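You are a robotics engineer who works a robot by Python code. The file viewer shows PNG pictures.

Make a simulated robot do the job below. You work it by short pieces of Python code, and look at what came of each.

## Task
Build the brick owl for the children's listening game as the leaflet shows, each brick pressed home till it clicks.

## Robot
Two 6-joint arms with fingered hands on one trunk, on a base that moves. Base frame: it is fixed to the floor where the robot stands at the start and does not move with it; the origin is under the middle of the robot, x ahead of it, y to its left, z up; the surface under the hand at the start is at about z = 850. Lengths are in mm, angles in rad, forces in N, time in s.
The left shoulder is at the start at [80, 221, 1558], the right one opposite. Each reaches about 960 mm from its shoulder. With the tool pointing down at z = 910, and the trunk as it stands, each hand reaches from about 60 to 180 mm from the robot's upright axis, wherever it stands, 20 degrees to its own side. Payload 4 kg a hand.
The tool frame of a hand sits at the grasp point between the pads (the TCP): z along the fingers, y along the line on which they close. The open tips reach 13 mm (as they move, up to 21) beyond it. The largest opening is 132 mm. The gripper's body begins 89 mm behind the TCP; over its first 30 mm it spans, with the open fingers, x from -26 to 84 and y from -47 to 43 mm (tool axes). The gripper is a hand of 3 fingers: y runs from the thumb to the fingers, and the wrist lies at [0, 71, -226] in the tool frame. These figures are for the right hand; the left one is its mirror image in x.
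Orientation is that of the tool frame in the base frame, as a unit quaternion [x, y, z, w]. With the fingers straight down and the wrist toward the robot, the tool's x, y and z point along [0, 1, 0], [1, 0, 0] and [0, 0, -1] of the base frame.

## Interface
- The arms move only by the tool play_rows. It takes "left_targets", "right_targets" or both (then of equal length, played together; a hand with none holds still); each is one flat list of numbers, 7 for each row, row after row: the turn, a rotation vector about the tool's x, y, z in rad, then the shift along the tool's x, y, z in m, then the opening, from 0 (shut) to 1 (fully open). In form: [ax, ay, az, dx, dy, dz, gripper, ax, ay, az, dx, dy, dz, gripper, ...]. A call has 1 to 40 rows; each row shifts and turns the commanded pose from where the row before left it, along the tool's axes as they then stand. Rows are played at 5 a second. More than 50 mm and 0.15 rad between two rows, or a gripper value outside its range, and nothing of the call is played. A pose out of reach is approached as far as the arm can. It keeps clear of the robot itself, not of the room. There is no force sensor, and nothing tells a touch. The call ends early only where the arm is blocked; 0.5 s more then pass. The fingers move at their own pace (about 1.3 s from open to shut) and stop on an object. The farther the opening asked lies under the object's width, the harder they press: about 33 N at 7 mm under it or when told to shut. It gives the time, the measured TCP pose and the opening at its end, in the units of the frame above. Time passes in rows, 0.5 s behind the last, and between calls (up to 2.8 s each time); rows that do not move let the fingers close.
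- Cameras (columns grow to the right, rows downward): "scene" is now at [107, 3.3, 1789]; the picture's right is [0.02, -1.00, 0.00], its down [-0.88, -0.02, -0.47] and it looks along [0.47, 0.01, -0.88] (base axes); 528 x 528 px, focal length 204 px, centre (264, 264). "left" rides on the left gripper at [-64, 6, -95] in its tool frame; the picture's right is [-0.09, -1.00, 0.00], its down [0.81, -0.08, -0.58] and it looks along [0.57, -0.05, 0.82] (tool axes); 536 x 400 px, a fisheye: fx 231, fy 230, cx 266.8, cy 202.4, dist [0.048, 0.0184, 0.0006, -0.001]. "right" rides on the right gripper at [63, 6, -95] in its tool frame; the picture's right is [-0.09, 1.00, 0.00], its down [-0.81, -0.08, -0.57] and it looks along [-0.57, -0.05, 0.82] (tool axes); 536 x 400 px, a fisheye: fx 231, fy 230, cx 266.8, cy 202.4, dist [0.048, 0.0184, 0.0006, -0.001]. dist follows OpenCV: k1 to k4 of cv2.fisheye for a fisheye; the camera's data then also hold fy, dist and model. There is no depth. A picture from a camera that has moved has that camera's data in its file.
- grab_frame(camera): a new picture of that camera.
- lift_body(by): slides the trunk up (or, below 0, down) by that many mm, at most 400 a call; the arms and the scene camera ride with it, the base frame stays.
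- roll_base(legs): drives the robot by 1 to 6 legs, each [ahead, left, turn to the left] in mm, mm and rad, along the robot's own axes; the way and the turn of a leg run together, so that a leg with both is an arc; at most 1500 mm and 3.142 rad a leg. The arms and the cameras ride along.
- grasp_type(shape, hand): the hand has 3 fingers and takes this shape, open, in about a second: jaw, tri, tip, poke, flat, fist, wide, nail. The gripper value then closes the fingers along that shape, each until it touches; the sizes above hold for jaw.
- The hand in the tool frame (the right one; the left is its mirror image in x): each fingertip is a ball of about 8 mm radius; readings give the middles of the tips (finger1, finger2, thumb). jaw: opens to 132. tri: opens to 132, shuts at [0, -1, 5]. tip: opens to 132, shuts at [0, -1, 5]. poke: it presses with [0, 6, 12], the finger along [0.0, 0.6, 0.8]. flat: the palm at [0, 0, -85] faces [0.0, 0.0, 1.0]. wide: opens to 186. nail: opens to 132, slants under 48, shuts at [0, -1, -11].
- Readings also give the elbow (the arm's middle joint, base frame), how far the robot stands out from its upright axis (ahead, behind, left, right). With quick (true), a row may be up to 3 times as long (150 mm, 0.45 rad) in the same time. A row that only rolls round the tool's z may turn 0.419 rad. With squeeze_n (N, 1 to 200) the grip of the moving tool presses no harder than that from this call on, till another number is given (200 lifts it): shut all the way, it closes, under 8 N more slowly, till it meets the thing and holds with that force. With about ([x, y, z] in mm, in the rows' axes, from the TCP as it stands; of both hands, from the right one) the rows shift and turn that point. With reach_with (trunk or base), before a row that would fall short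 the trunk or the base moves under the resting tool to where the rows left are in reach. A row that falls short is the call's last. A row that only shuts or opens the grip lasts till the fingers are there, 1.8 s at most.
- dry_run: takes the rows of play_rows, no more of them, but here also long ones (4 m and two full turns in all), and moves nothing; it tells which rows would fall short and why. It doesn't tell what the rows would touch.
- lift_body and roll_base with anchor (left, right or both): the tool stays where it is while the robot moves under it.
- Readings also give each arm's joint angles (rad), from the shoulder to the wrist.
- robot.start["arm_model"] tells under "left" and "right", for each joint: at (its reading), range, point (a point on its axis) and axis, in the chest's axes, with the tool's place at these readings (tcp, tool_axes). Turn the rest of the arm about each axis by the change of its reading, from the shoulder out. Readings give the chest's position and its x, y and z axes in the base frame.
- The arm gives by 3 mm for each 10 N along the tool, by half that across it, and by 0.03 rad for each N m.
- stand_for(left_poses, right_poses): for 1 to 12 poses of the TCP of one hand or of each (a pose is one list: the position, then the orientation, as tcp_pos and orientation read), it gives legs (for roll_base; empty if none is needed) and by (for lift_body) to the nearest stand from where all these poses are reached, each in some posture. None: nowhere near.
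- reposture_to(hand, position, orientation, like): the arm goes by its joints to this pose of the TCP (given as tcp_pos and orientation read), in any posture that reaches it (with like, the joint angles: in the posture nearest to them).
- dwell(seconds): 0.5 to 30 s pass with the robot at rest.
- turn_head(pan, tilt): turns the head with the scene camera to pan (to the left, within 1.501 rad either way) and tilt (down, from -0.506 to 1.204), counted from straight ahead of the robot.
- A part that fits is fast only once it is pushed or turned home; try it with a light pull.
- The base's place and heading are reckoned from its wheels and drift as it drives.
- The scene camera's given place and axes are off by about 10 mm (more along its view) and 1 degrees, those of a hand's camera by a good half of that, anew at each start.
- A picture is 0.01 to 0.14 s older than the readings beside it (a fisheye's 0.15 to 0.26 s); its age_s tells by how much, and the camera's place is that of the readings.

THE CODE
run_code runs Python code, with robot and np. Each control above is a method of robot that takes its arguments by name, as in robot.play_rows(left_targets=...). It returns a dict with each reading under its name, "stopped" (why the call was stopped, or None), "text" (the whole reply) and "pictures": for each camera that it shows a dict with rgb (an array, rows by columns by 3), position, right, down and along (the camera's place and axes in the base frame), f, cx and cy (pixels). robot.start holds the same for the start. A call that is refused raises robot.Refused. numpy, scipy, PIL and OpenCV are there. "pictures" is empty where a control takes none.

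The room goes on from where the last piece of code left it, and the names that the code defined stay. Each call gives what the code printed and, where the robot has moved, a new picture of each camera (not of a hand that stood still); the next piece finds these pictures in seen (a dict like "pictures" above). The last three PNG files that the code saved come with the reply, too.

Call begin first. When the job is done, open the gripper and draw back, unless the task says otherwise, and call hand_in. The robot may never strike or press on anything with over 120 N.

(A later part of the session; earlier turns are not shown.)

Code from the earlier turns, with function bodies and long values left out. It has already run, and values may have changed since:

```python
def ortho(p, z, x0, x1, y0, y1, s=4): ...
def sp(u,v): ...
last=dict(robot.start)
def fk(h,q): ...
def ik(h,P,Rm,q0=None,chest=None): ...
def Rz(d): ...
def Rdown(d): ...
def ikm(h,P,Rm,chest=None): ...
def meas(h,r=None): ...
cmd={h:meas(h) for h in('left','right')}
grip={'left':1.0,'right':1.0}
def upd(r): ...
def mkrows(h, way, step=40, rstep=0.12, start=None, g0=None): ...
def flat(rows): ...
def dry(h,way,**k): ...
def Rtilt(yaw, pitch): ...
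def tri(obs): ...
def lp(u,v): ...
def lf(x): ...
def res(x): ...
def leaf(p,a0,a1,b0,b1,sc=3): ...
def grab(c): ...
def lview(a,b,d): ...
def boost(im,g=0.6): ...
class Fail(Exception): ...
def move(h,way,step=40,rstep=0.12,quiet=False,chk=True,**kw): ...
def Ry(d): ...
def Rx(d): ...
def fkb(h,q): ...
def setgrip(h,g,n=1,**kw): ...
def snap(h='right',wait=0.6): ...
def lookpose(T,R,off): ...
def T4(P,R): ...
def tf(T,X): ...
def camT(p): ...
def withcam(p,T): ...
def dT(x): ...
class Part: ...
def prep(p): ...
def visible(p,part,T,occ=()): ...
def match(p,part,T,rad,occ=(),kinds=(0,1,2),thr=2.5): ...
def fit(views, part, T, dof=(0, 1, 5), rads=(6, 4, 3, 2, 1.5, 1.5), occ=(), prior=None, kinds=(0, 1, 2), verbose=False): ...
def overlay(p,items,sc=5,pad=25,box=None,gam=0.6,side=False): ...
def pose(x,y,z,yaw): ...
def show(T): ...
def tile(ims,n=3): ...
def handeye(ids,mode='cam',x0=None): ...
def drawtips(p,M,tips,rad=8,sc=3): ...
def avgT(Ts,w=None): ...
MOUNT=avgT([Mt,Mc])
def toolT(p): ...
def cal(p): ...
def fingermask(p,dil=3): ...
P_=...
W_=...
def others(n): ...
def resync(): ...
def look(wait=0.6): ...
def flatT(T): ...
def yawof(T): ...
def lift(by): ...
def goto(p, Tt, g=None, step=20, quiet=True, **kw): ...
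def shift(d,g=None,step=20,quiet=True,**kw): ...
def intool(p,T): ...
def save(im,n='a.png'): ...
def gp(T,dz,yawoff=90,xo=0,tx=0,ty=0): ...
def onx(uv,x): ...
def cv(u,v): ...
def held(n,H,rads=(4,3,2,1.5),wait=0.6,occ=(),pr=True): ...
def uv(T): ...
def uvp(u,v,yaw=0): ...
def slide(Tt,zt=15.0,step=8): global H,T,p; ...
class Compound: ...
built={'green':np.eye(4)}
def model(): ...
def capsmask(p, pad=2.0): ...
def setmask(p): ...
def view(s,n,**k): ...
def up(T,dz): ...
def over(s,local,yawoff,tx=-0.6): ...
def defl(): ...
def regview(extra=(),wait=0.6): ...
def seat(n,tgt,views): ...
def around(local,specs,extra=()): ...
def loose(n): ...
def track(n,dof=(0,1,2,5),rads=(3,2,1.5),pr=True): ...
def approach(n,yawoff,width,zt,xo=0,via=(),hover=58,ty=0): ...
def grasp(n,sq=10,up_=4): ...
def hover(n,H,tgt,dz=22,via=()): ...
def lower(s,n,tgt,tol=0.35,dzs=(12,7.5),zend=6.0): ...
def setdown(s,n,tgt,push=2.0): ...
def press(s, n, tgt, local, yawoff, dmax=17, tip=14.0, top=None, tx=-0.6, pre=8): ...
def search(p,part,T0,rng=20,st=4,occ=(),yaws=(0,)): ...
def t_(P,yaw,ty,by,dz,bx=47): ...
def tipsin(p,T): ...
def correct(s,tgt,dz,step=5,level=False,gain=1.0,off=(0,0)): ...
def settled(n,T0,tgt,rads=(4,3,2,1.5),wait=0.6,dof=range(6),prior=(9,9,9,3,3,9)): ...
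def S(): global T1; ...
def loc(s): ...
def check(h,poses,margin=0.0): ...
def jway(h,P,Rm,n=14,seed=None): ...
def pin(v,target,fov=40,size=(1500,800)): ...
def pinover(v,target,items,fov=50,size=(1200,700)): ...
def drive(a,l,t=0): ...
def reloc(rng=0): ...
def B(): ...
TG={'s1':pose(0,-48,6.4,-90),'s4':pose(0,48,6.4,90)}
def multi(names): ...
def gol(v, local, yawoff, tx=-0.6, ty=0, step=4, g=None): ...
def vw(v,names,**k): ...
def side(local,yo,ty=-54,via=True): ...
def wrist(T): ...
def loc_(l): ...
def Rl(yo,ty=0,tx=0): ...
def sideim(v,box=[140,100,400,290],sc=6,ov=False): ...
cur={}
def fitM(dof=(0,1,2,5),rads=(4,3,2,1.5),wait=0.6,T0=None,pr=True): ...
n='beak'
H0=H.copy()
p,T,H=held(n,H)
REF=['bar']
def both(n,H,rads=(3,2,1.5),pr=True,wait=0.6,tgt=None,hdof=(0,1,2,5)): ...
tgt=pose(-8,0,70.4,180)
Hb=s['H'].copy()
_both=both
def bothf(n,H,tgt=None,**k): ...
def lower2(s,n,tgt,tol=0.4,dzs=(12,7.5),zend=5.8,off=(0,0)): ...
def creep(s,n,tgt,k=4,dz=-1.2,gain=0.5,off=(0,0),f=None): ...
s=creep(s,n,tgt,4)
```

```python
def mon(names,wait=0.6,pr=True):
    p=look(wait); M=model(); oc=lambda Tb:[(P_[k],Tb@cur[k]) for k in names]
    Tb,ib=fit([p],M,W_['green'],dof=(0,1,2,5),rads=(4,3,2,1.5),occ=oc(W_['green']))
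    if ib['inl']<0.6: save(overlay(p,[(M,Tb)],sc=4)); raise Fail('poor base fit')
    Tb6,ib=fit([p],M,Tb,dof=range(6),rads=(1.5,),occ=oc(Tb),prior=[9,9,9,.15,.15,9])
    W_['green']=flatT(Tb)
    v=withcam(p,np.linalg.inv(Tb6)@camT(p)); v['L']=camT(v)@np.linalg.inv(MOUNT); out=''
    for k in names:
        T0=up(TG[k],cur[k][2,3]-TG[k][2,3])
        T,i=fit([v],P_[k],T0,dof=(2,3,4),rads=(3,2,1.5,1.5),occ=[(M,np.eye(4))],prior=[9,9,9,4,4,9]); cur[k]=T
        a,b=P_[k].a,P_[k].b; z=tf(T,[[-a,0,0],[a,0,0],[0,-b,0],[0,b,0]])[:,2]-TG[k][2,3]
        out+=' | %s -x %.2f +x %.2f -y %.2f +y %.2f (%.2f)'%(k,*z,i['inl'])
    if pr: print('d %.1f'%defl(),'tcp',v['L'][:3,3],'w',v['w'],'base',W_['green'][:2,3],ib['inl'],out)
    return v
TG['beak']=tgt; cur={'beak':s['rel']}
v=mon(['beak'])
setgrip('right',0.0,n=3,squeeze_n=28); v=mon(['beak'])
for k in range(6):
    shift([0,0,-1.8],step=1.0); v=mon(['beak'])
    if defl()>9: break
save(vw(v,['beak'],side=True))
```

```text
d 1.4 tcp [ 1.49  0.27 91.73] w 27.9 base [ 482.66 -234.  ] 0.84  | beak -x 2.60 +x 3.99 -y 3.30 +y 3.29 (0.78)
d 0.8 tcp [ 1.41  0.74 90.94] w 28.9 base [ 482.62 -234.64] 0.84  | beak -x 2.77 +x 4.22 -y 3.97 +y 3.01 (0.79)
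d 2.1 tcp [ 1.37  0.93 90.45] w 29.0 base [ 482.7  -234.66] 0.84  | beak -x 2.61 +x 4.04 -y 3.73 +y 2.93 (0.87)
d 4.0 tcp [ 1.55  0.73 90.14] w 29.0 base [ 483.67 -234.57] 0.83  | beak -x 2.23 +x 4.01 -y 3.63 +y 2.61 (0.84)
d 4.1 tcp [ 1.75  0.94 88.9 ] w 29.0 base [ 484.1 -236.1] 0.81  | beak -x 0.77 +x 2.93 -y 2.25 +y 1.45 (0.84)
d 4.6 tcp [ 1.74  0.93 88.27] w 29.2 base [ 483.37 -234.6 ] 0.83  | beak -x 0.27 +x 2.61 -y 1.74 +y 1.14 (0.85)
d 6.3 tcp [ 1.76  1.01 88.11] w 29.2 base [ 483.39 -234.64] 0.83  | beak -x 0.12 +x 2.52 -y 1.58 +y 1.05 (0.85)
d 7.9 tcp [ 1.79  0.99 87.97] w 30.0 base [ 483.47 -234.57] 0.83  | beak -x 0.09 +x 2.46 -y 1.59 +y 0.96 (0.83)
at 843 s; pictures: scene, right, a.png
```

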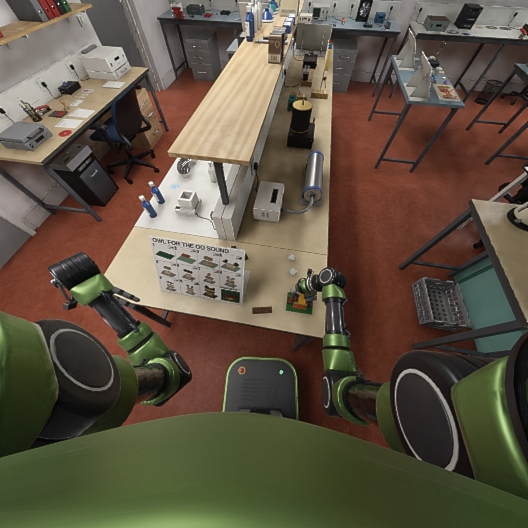

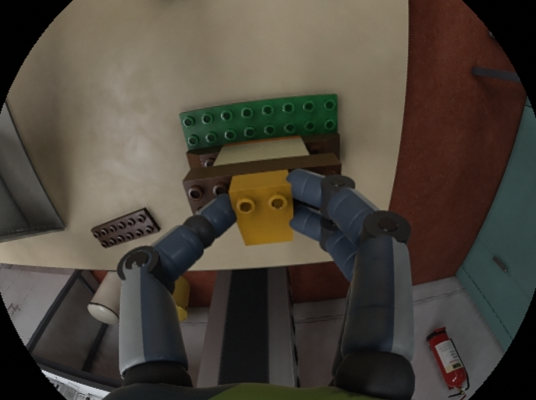

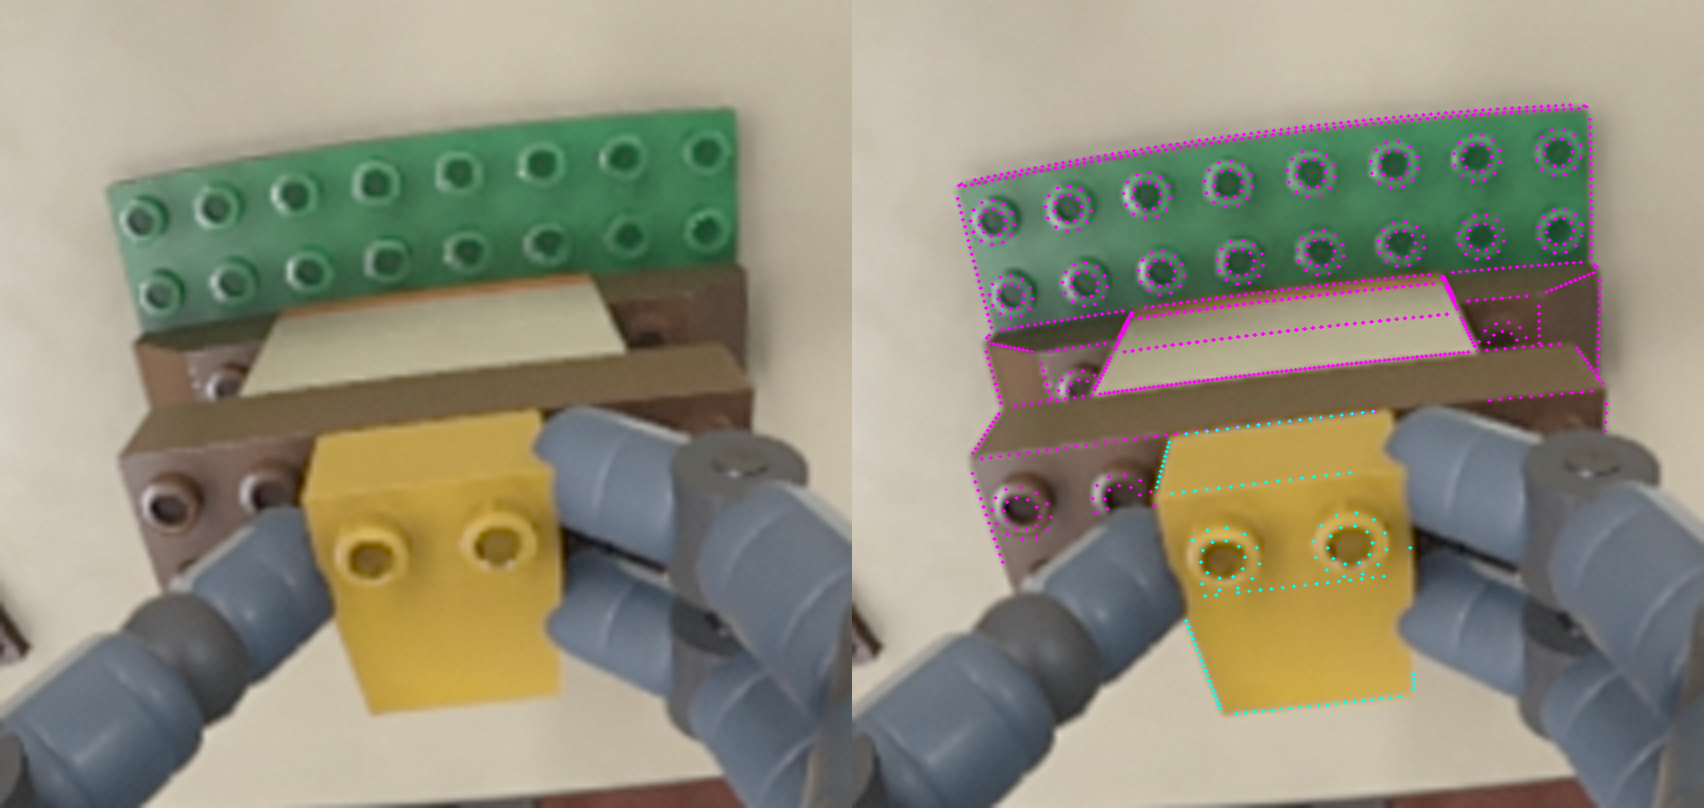

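```python
shift([0,0,defl()-0.5],step=1.5); v=mon(['beak'])
setgrip('right',42/132,squeeze_n=200); v=mon(['beak'])
shift([0,0,12],step=4); v=mon(['beak'])
shift([0,0,30],step=10); v=mon(['beak'])
save(vw(v,['beak'],side=True))
```

```text
d 0.8 tcp [ 1.69  1.12 88.21] w 30.0 base [ 483.65 -234.35] 0.83  | beak -x 0.19 +x 2.54 -y 1.64 +y 1.09 (0.81)
d 1.8 tcp [ 1.86  1.95 88.69] w 41.5 base [ 484.19 -234.61] 0.82  | beak -x 0.11 +x 2.65 -y 1.77 +y 0.99 (0.82)
d 0.4 tcp [ 0.91  0.7  99.29] w 42.1 base [ 482.77 -234.92] 0.79  | beak -x 0.27 +x 2.47 -y 1.68 +y 1.06 (0.82)
d 0.5 tcp [  0.6    1.22 129.52] w 42.1 base [ 483.53 -234.4 ] 0.77  | beak -x 0.66 +x 2.41 -y 1.90 +y 1.17 (0.82)
at 851 s; pictures: scene, right, a.png
```

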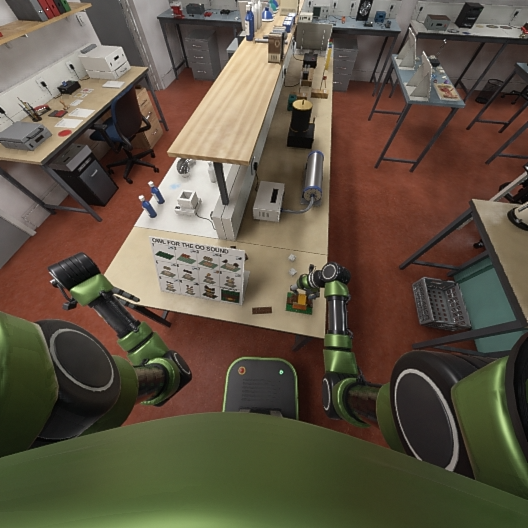

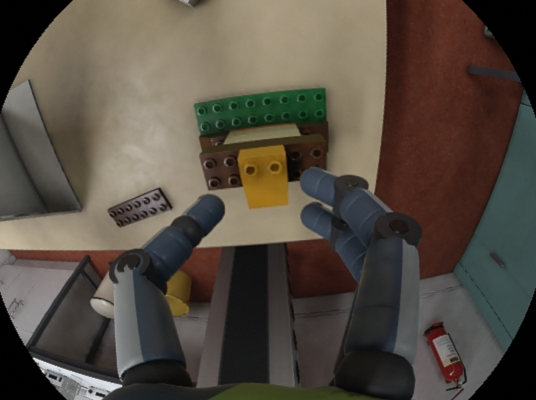

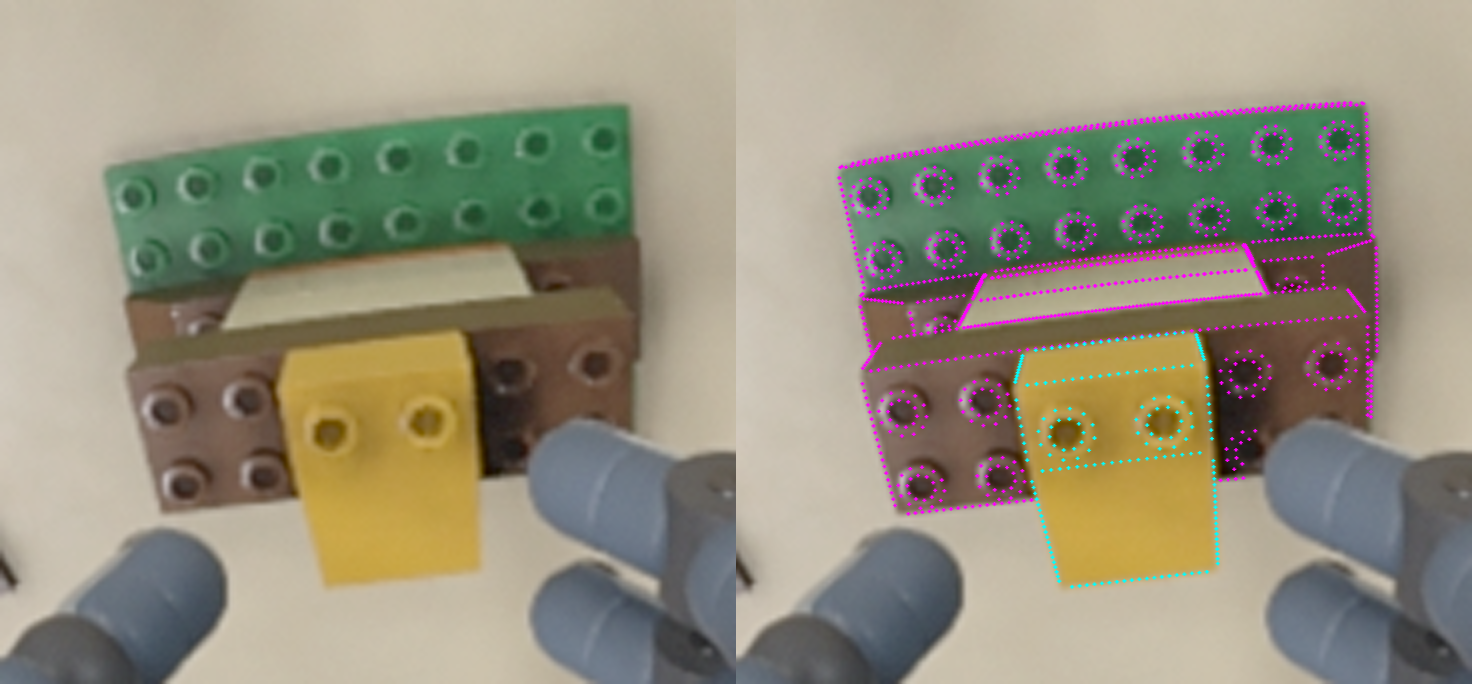

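```python
setgrip('right',22/132,n=4,squeeze_n=200)
def tipsL(v): return tf(v['L'],v['tips'])
v=mon(['beak']); print(v['tips'])
def golL(v,local,yo,tx=-0.6,ty=0,step=4,g=None,rot=True):
    Rg=W_['green'][:3,:3]; P,R=cmd['right']; Rt=Rdown(yo)@Rx(tx)@Ry(ty)
    Rn=Rg@Rt@v['L'][:3,:3].T@Rg.T@R if rot else R
    move('right',[(P+Rg@(np.array(local,float)-v['L'][:3,3]),Rn,g)],step=step,quiet=True)
th=np.array([0,-20,4.0])
for z in (114,107,104.5):
    golL(v,[-1.0,-20,z],270); v=mon(['beak']); print('   tips',tipsL(v).round(1).tolist())
save(vw(v,['beak'],side=True,sc=5))
```

```text
d 0.4 tcp [  0.57   1.24 129.42] w 20.6 base [ 483.55 -234.39] 0.77  | beak -x 0.54 +x 2.38 -y 1.79 +y 1.14 (0.87)
[[ 12.6  19.6   5.2]
 [-11.8  19.5   5.2]
 [  0.2 -20.2   4.4]]
d -0.5 tcp [ -0.66 -19.65 113.12] w 20.6 base [ 483.61 -234.08] 0.79  | beak -x 0.43 +x 2.72 -y 1.96 +y 1.19 (0.74)
   tips [[12.0, -39.3, 108.1], [-12.4, -39.2, 108.0], [-0.5, 0.5, 108.6]]
d 0.8 tcp [ -0.7  -20.62 107.13] w 20.6 base [ 483.42 -234.22] 0.81  | beak -x 0.39 +x 2.46 -y 1.79 +y 1.05 (0.80)
   tips [[11.9, -40.2, 102.1], [-12.5, -40.2, 102.2], [-0.6, -0.5, 102.5]]
d 0.9 tcp [ -0.69 -19.26 105.28] w 22.3 base [ 483.82 -234.41] 0.79  | beak -x 0.39 +x 2.61 -y 1.87 +y 1.13 (0.79)
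   tips [[11.8, -39.0, 100.3], [-12.6, -38.7, 100.2], [-0.0, 0.5, 101.7]]
at 858 s; pictures: scene, right, a.png
```

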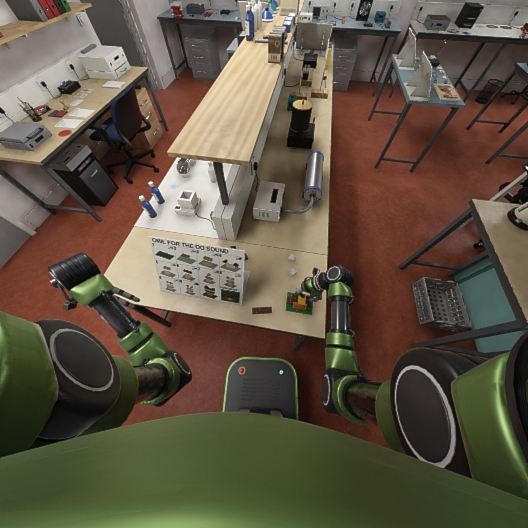

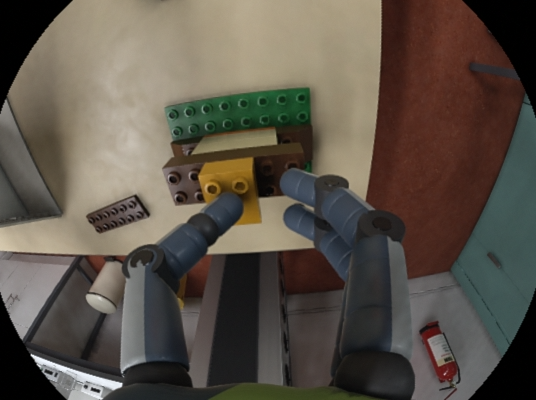

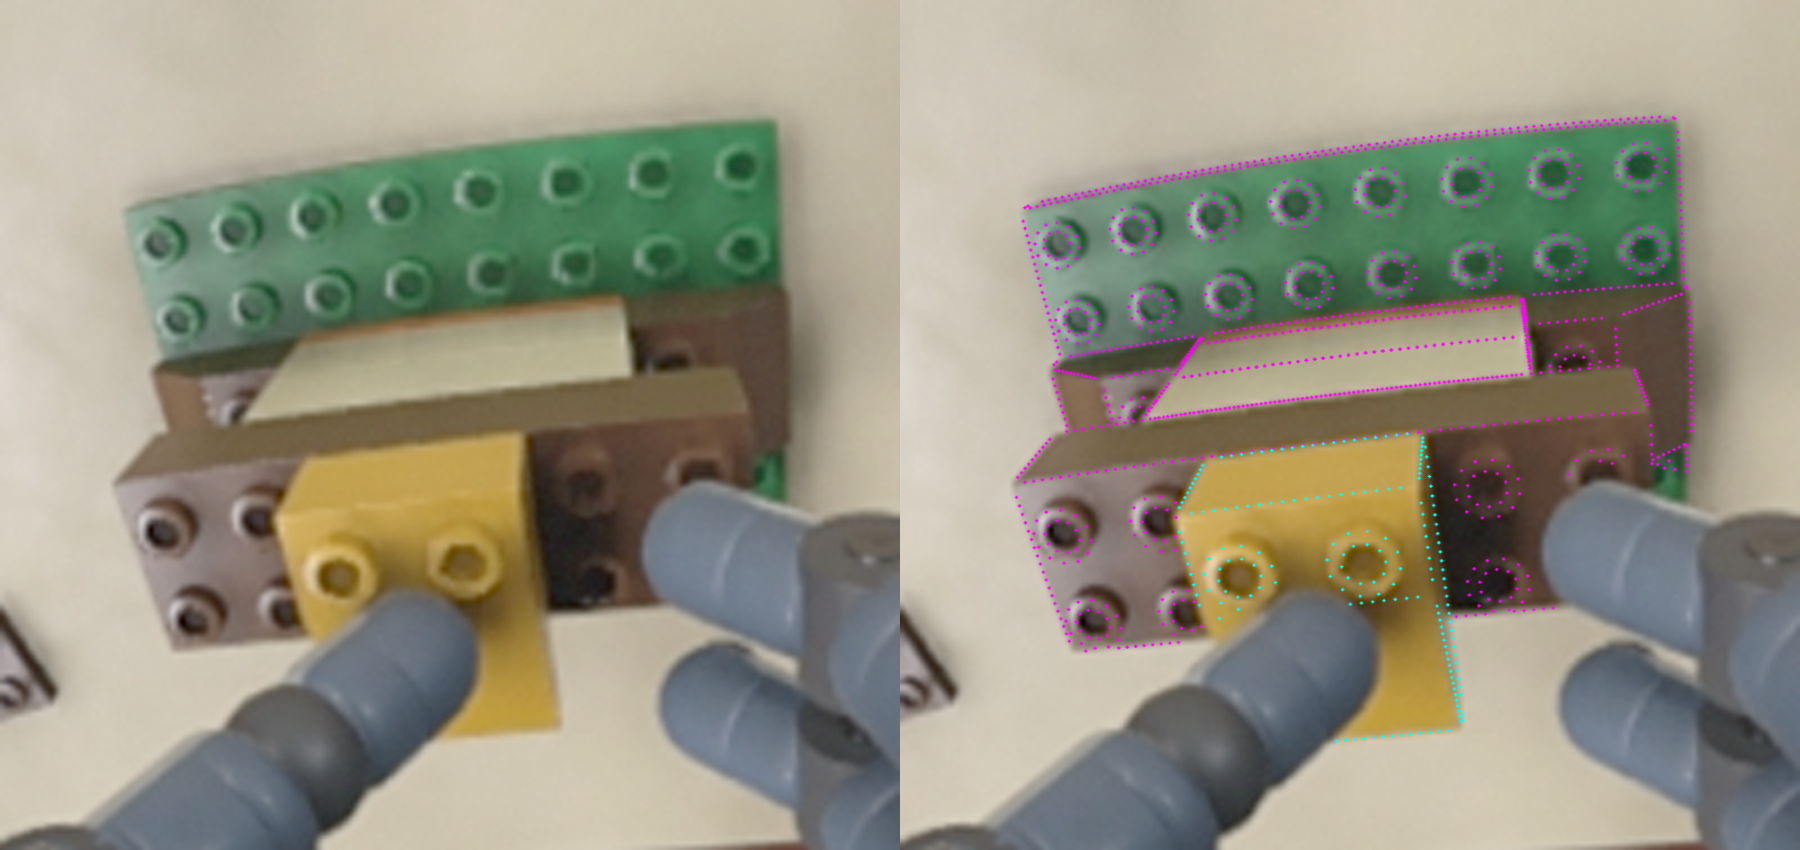

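```python
def pushL(names,dmax,stepz=2.0,nmax=12,ti=2,lim=2.5):
    v=mon(names); t0=tipsL(v)[ti]; b0=W_['green'][:2,3].copy(); d0=defl()
    for k in range(nmax):
        d=min(stepz,dmax-defl())
        if d<0.7: break
        shift([0,0,-d],step=1.0); v=mon(names); t=tipsL(v); print('      tips',t.round(1).tolist())
        if np.linalg.norm(t[ti][:2]-t0[:2])>lim or np.linalg.norm(W_['green'][:2,3]-b0)>3: print('slide?'); break
    return v
v=pushL(['beak'],11.5)
save(vw(v,['beak'],side=True,sc=5))
```

```text
d 1.2 tcp [ -0.57 -19.72 105.41] w 21.8 base [ 483.77 -234.06] 0.8  | beak -x 0.37 +x 2.73 -y 1.90 +y 1.20 (0.77)
d 3.0 tcp [ -0.66 -19.91 105.26] w 21.7 base [ 483.73 -233.87] 0.81  | beak -x 0.23 +x 2.60 -y 1.75 +y 1.09 (0.80)
      tips [[11.8, -39.6, 100.2], [-12.6, -39.4, 100.1], [-0.0, -0.1, 101.8]]
d 3.6 tcp [ -0.58 -18.8  104.56] w 21.8 base [ 483.03 -234.35] 0.81  | beak -x 0.02 +x 2.70 -y 1.37 +y 1.35 (0.80)
      tips [[11.9, -38.5, 99.5], [-12.5, -38.3, 99.4], [-1.6, 1.9, 100.6]]
d 4.6 tcp [ -1.19 -19.48 103.8 ] w 22.2 base [ 482.32 -234.4 ] 0.8  | beak -x -0.06 +x 1.09 -y 0.48 +y 0.55 (0.82)
      tips [[11.3, -39.1, 98.7], [-13.1, -38.9, 98.5], [-2.2, 1.2, 99.9]]
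slide?
at 863 s; pictures: scene, a.png
```

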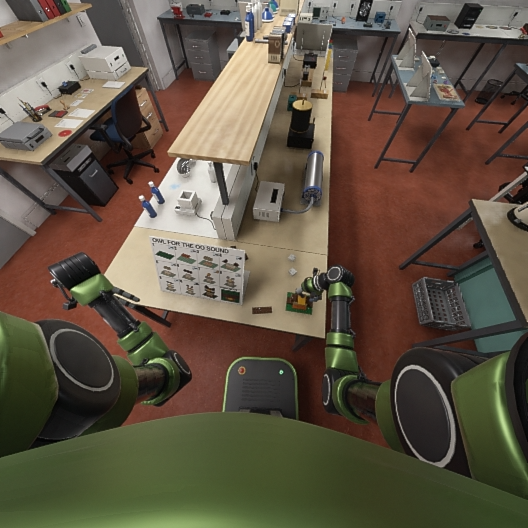

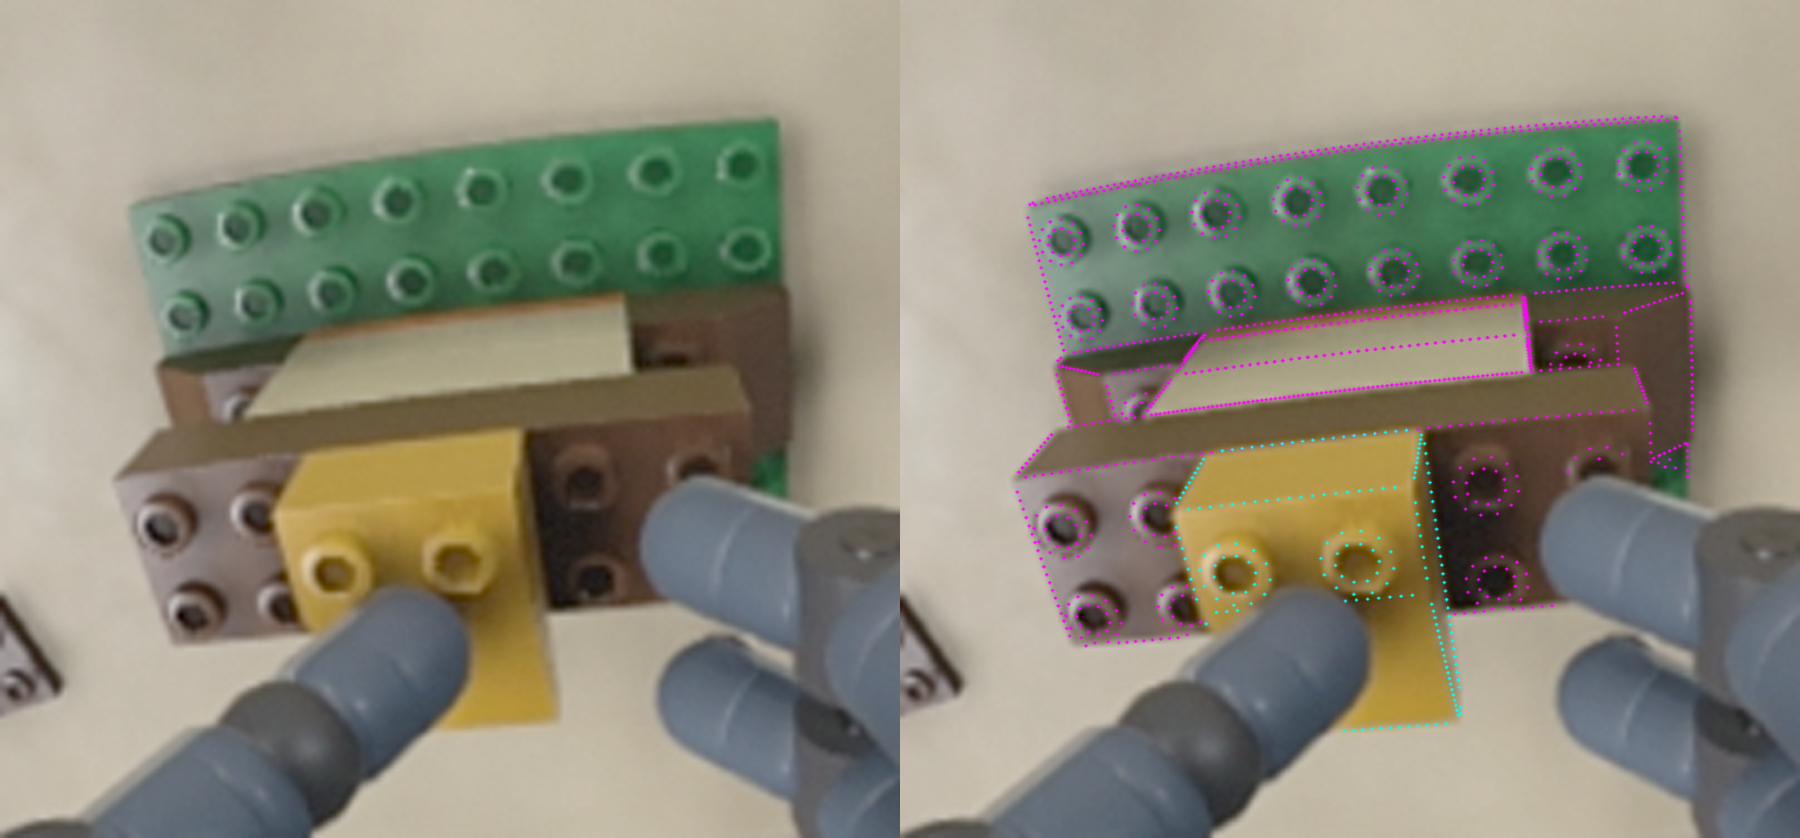

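```python
v=pushL(['beak'],9.0,stepz=1.5,lim=2.0)
shift([0,0,defl()+6],step=2); v=mon(['beak'])
shift([0,0,30],step=10); v=mon(['beak'])
save(vw(v,['beak'],side=True,sc=5))
```

```text
d 4.7 tcp [ -1.18 -19.37 103.98] w 22.0 base [ 482.26 -234.65] 0.81  | beak -x -0.07 +x 1.03 -y 0.44 +y 0.52 (0.82)
d 6.1 tcp [ -1.13 -19.32 104.55] w 22.4 base [ 483.03 -235.07] 0.79  | beak -x -0.16 +x 1.03 -y 0.38 +y 0.49 (0.84)
      tips [[11.4, -39.0, 99.4], [-13.0, -38.8, 99.2], [-1.0, 1.4, 100.9]]
d 7.7 tcp [ -1.14 -19.06 103.98] w 21.1 base [ 483.16 -234.92] 0.8  | beak -x -0.08 +x 1.00 -y 0.44 +y 0.48 (0.85)
      tips [[11.4, -38.7, 98.8], [-13.0, -38.5, 98.6], [-1.0, 1.7, 100.4]]
d 9.3 tcp [ -1.19 -19.14 103.51] w 22.4 base [ 483.39 -233.75] 0.8  | beak -x -0.18 +x 0.98 -y 0.35 +y 0.46 (0.86)
      tips [[11.4, -38.8, 98.3], [-13.0, -38.6, 98.1], [-1.1, 1.6, 99.9]]
Traceback (most recent call last):
  File "code131", line 2, in <module>
    shift([0,0,defl()+6],step=2); v=mon(['beak'])
                                    ~~~^^^^^^^^^^
  File "code127", line 4, in mon
    if ib['inl']<0.6: save(overlay(p,[(M,Tb)],sc=4)); raise Fail('poor base fit')
                                                      ^^^^^^^^^^^^^^^^^^^^^^^^^^^
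Fail: poor base fit
at 870 s; pictures: scene, right, a.png
```

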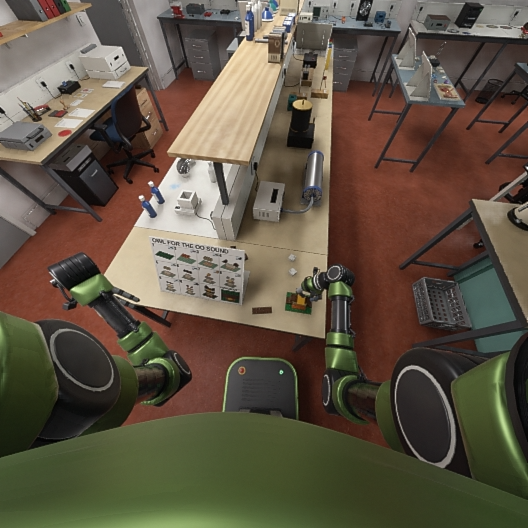

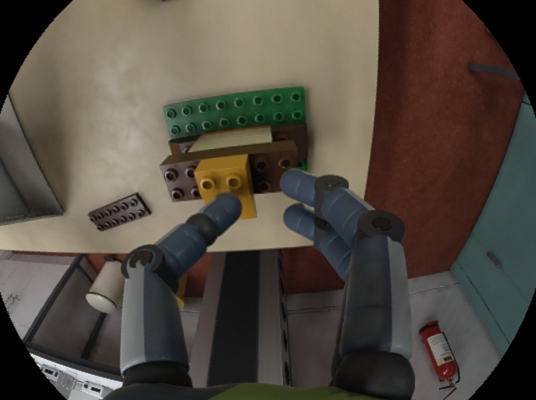

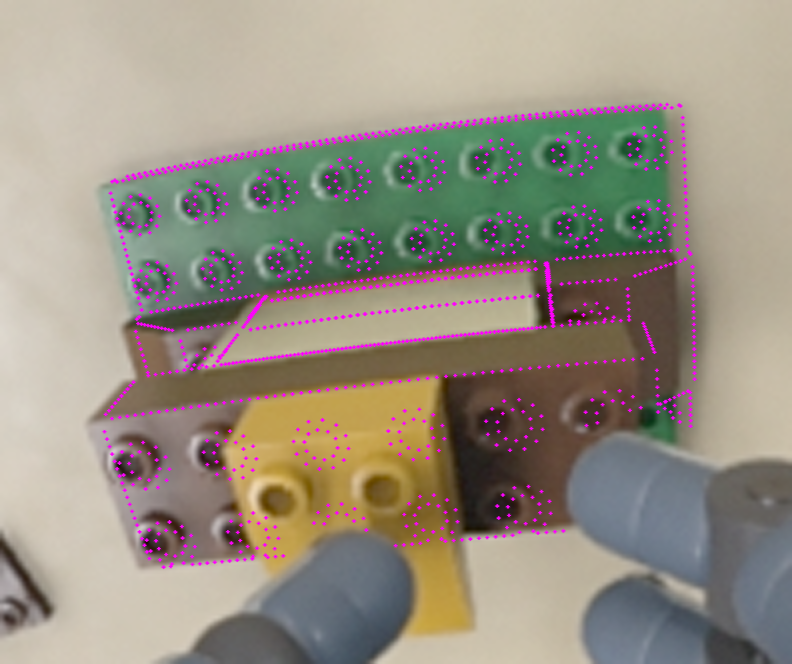

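```python
built['beak']=tgt; cur={}
def fitS(rng=8,yaws=(0,)):
    p=look(); T,inl=search(p,model(),W_['green'],rng=rng,yaws=yaws); print('t',last['time_s'],'green',show(T),inl)
    if inl>0.6: W_['green']=flatT(T)
    return p,T
p,T=fitS()
p,T=fitS()
shift([0,0,30],step=10)
p,T=fitS()
upd(robot.dwell(seconds=2)); p,T=fitS()
save(overlay(p,[(model(),T)],sc=5,side=True))
```

```text
t 870.5 green xyz [ 484.56 -230.23  850.22] yaw -7.31 pitch 0.00 roll 0.00 0.78
t 871.1 green xyz [ 484.52 -230.22  850.25] yaw -7.33 pitch 0.00 roll 0.00 0.77
t 872.9 green xyz [ 484.81 -231.28  849.13] yaw -7.30 pitch 0.00 roll 0.00 0.79
t 875.5 green xyz [ 484.67 -231.24  849.08] yaw -7.29 pitch 0.00 roll 0.00 0.79
at 875 s; pictures: scene, right, a.png
```

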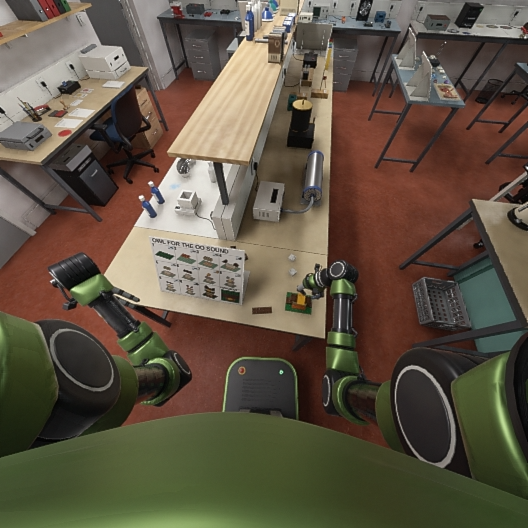

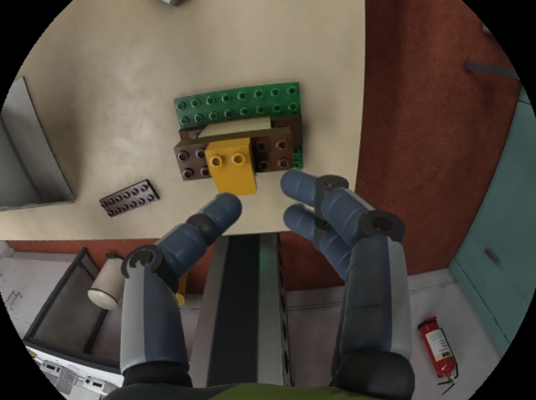

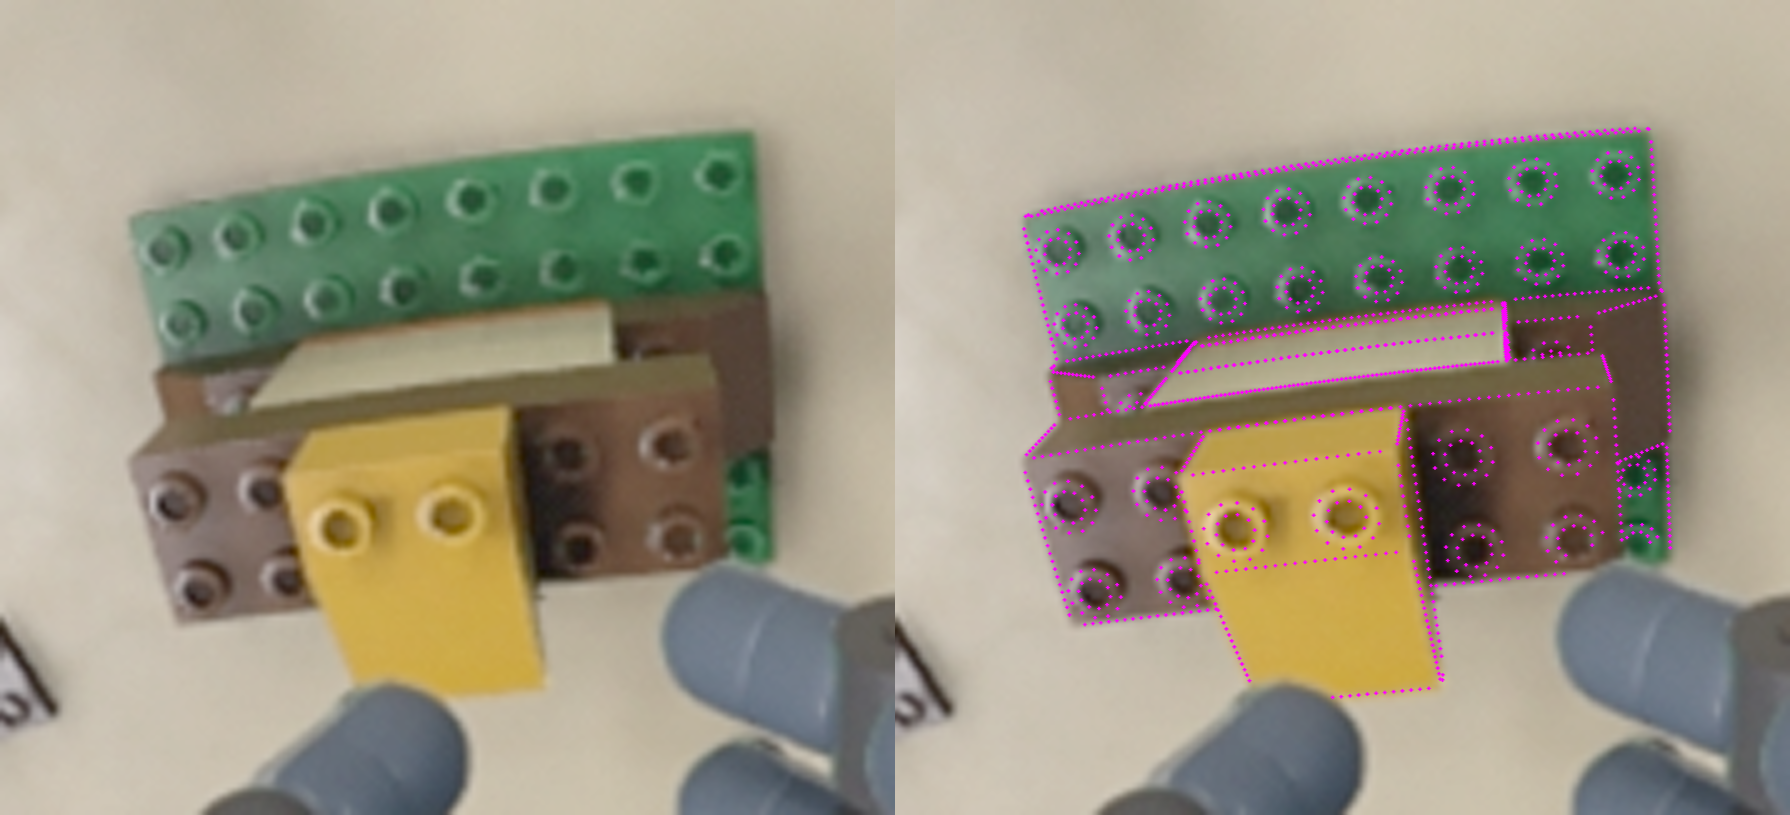

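```python
seed1=[-0.3,0.2,0,1.3,-0.5,-1.0,-2.0]
ch=np.array(last['chest position'])
for y in (-34,34):
  for z in (92,130):
    for dy in (0,-60):
        G=T4(loc_([0,y,z]),Rl(180)); print(y,z,dy,ik('right',G[:3,3],G[:3,:3],seed1,ch+[0,dy,0]))
for k in ('w1','w2'):
    G=gp(W_[k],22,90)
    for dz in (0,-30,-60): print(k,dz,ik('right',G[:3,3],G[:3,:3],seed1,ch+[0,0,dz]))
move('right',[(loc_([0,-15,180]),Rl(268)),([530,-220,1050],Rdown(255))],step=20)
way=jway('right',[580,-220,1040],Rdown(130),n=26,seed=seed1)
for P,R in way[::2]:
    G=T4(P,R); print(np.round(P),np.round(wrist(G)),np.round(R[:,2],2))
```

```text
-34 92 0 (array([-0.07, -0.24,  0.  ,  1.81, -0.16, -0.88, -2.89]), np.float64(8.079397726441207e-13))
-34 92 -60 (array([-0.27, -0.22,  0.  ,  1.78, -0.31, -0.93, -2.64]), np.float64(3.837695527507307e-12))
-34 130 0 (array([-0.07, -0.25,  0.  ,  1.92, -0.15, -0.99, -2.91]), np.float64(1.6396395362401726e-11))
-34 130 -60 (array([-0.27, -0.22,  0.  ,  1.9 , -0.29, -1.04, -2.68]), np.float64(7.0015663998425735e-12))
34 92 0 (array([-0.29, -0.19,  0.  ,  1.76, -0.32, -0.94, -2.63]), np.float64(2.8366480421524487e-13))
34 92 -60 (array([-0.46, -0.13,  0.  ,  1.71, -0.43, -1.01, -2.43]), np.float64(3.3670937677772643e-13))
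34 130 0 (array([-0.29, -0.19,  0.  ,  1.88, -0.3 , -1.05, -2.67]), np.float64(5.554211367068258e-13))
34 130 -60 (array([-0.46, -0.14,  0.  ,  1.82, -0.41, -1.11, -2.48]), np.float64(7.475319464249106e-13))
w1 0 (array([-0.25,  0.42,  0.  ,  0.79, -0.75, -0.97, -1.72]), np.float64(3.3073740220799666e-13))
w1 -30 (array([-0.25,  0.37,  0.  ,  0.97, -0.7 , -1.07, -1.82]), np.float64(3.619803579638411e-13))
w1 -60 (array([-0.25,  0.34,  0.  ,  1.11, -0.66, -1.15, -1.89]), np.float64(6.550635309070175e-12))
w2 0 (array([-0.19,  0.75,  0.  ,  0.21, -0.93, -0.57, -1.66]), np.float64(19.377186892618592))
w2 -30 (array([-0.2 ,  0.79,  0.  ,  0.21, -0.85, -0.64, -1.75]), np.float64(3.7211889887136307))
w2 -60 (array([-0.2 ,  0.64,  0.  ,  0.6 , -0.66, -0.83, -2.01]), np.float64(2.36978916596045e-13))
right t 877.3 pos [ 528.3 -220.8 1052.7] err [-1.7 -0.8  2.7] rot err(deg) [-0.    0.    0.05] w 21.4
[-0.26  0.13  0.    1.7  -0.62 -1.51 -2.08] 4.932222637415127e-13
[ 546. -229. 1048.] [ 513. -284. 1276.] [ 0.1  -0.07 -0.99]
[ 578. -243. 1049.] [ 516. -275. 1275.] [ 0.3  -0.16 -0.94]
[ 609. -249. 1055.] [ 519. -267. 1274.] [ 0.48 -0.2  -0.85]
[ 635. -246. 1065.] [ 522. -257. 1273.] [ 0.63 -0.18 -0.75]
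[ 655. -235. 1075.] [ 524. -248. 1272.] [ 0.75 -0.1  -0.66]
[ 667. -219. 1082.] [ 526. -239. 1272.] [ 0.81  0.02 -0.59]
[ 672. -201. 1085.] [ 528. -230. 1271.] [ 0.81  0.16 -0.56]
[ 668. -183. 1081.] [ 530. -220. 1270.] [ 0.76  0.28 -0.58]
[ 658. -171. 1073.] [ 531. -210. 1269.] [ 0.66  0.38 -0.65]
[ 643. -165. 1062.] [ 532. -201. 1268.] [ 0.53  0.42 -0.74]
[ 624. -169. 1050.] [ 533. -191. 1268.] [ 0.37  0.38 -0.85]
[ 605. -183. 1041.] [ 534. -181. 1267.] [ 0.21  0.28 -0.94]
[ 588. -206. 1038.] [ 534. -171. 1266.] [ 0.06  0.11 -0.99]
at 877 s; pictures: scene, right
```

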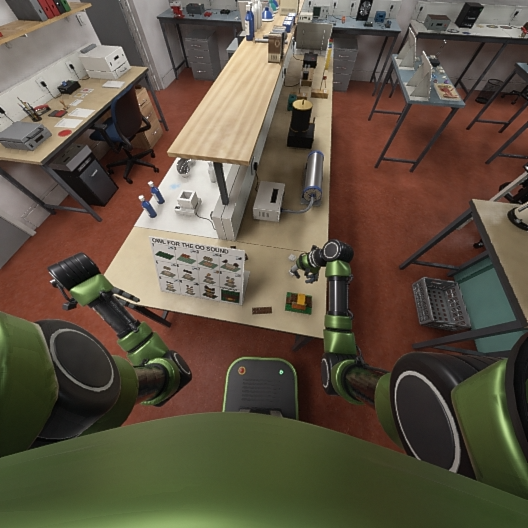

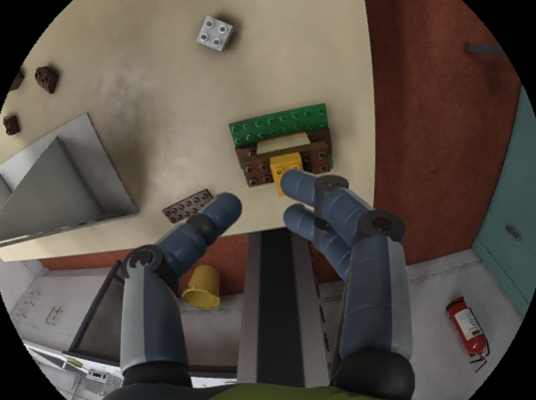

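```python
move('right',[(P,R,1.0) for P,R in way],rstep=0.14)
print(last['right_joint angles'])
for yo in (120,130,140,150,180):
    w=[(loc_([0,0,160]),Rl(yo,-25)),(loc_([0,0,140]),Rl(yo,-50)),(loc_([0,0,80]),Rl(yo,-52))]
    rows,poses,g=mkrows('right',w,15,0.07); print(yo,check('right',poses))
```

```text
right t 888.5 pos [ 581.4 -220.5 1041.6] err [ 1.37 -0.49  1.6 ] rot err(deg) [-0.22 -0.08  0.24] w 131.3
[-0.267, 0.124, 0.0, 1.721, -0.623, -1.508, -2.082]
120 (np.float64(6.976071960155315e-12), array([-0.23, -0.45,  0.  ,  1.66, -1.23, -0.6 , -0.53]))
130 (np.float64(5.730767693024789e-12), array([-0.04, -0.46,  0.  ,  1.66, -1.06, -0.29, -0.86]))
140 (np.float64(2.1202595986413682e-12), array([ 0.13, -0.43,  0.  ,  1.64,  0.41, -0.15, -2.47]))
150 (np.float64(10.199025646164248), array([ 0.22, -0.39,  0.  ,  1.65,  0.83, -0.34, -3.  ]))
180 (np.float64(67.60492320869419), array([ 0.21, -0.23,  0.  ,  1.66,  0.65, -0.81, -3.  ]))
at 889 s; pictures: scene, right
```

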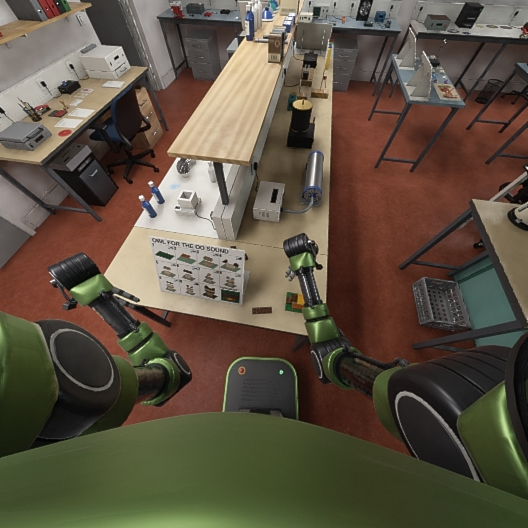

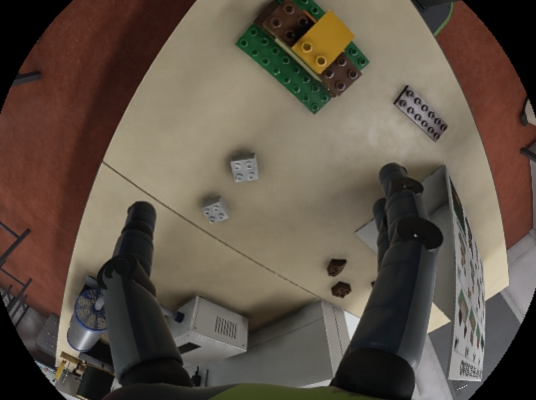

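```python
upd(robot.grasp_type(shape='wide',hand='right')); grip['right']=1.0
move('right',[(loc_([-10,-10,170]),Rl(125,-25))],step=20,rstep=0.08); p,T=fitM()
for z,ty in ((140,-45),(115,-52),(95,-54),(78,-54)):
    move('right',[(loc_([-12,-10,z]),Rl(125,ty))],step=10,rstep=0.06,quiet=True); p,T=fitM()
save(sideim(p,box=[150,90,400,290]),'a.png')
save(overlay(p,[(model(),T)],sc=6,box=[150,90,400,290]),'b.png')
```

```text
right t 891.5 pos [ 472.8 -240.8 1018.5] err [-0.68 -0.91 -0.58] rot err(deg) [-0.12 -0.15  0.24] w 185.4
green xyz [ 484.98 -230.01  848.8 ] yaw -7.20 pitch 0.00 roll 0.00 0.81 tool local [-10.23 -11.08 169.32] w 185.4 defl -0.6
green xyz [ 485.05 -230.32  849.72] yaw -7.24 pitch 0.00 roll 0.00 0.77 tool local [-10.16 -10.84 138.43] w 185.4 defl -0.7
green xyz [ 483.98 -230.44  848.63] yaw -7.21 pitch 0.00 roll 0.00 0.72 tool local [ -9.99 -11.18 113.97] w 185.4 defl -2.2
green xyz [ 484.1  -230.33  849.85] yaw -7.19 pitch 0.00 roll 0.00 0.64 tool local [-11.5  -10.81  93.67] w 185.4 defl 0.3
green xyz [ 483.92 -230.02  850.21] yaw -7.04 pitch 0.00 roll 0.00 0.62 tool local [-11.03 -11.29  78.35] w 185.4 defl 0.9
at 899 s; pictures: scene, right, a.png, b.png
```

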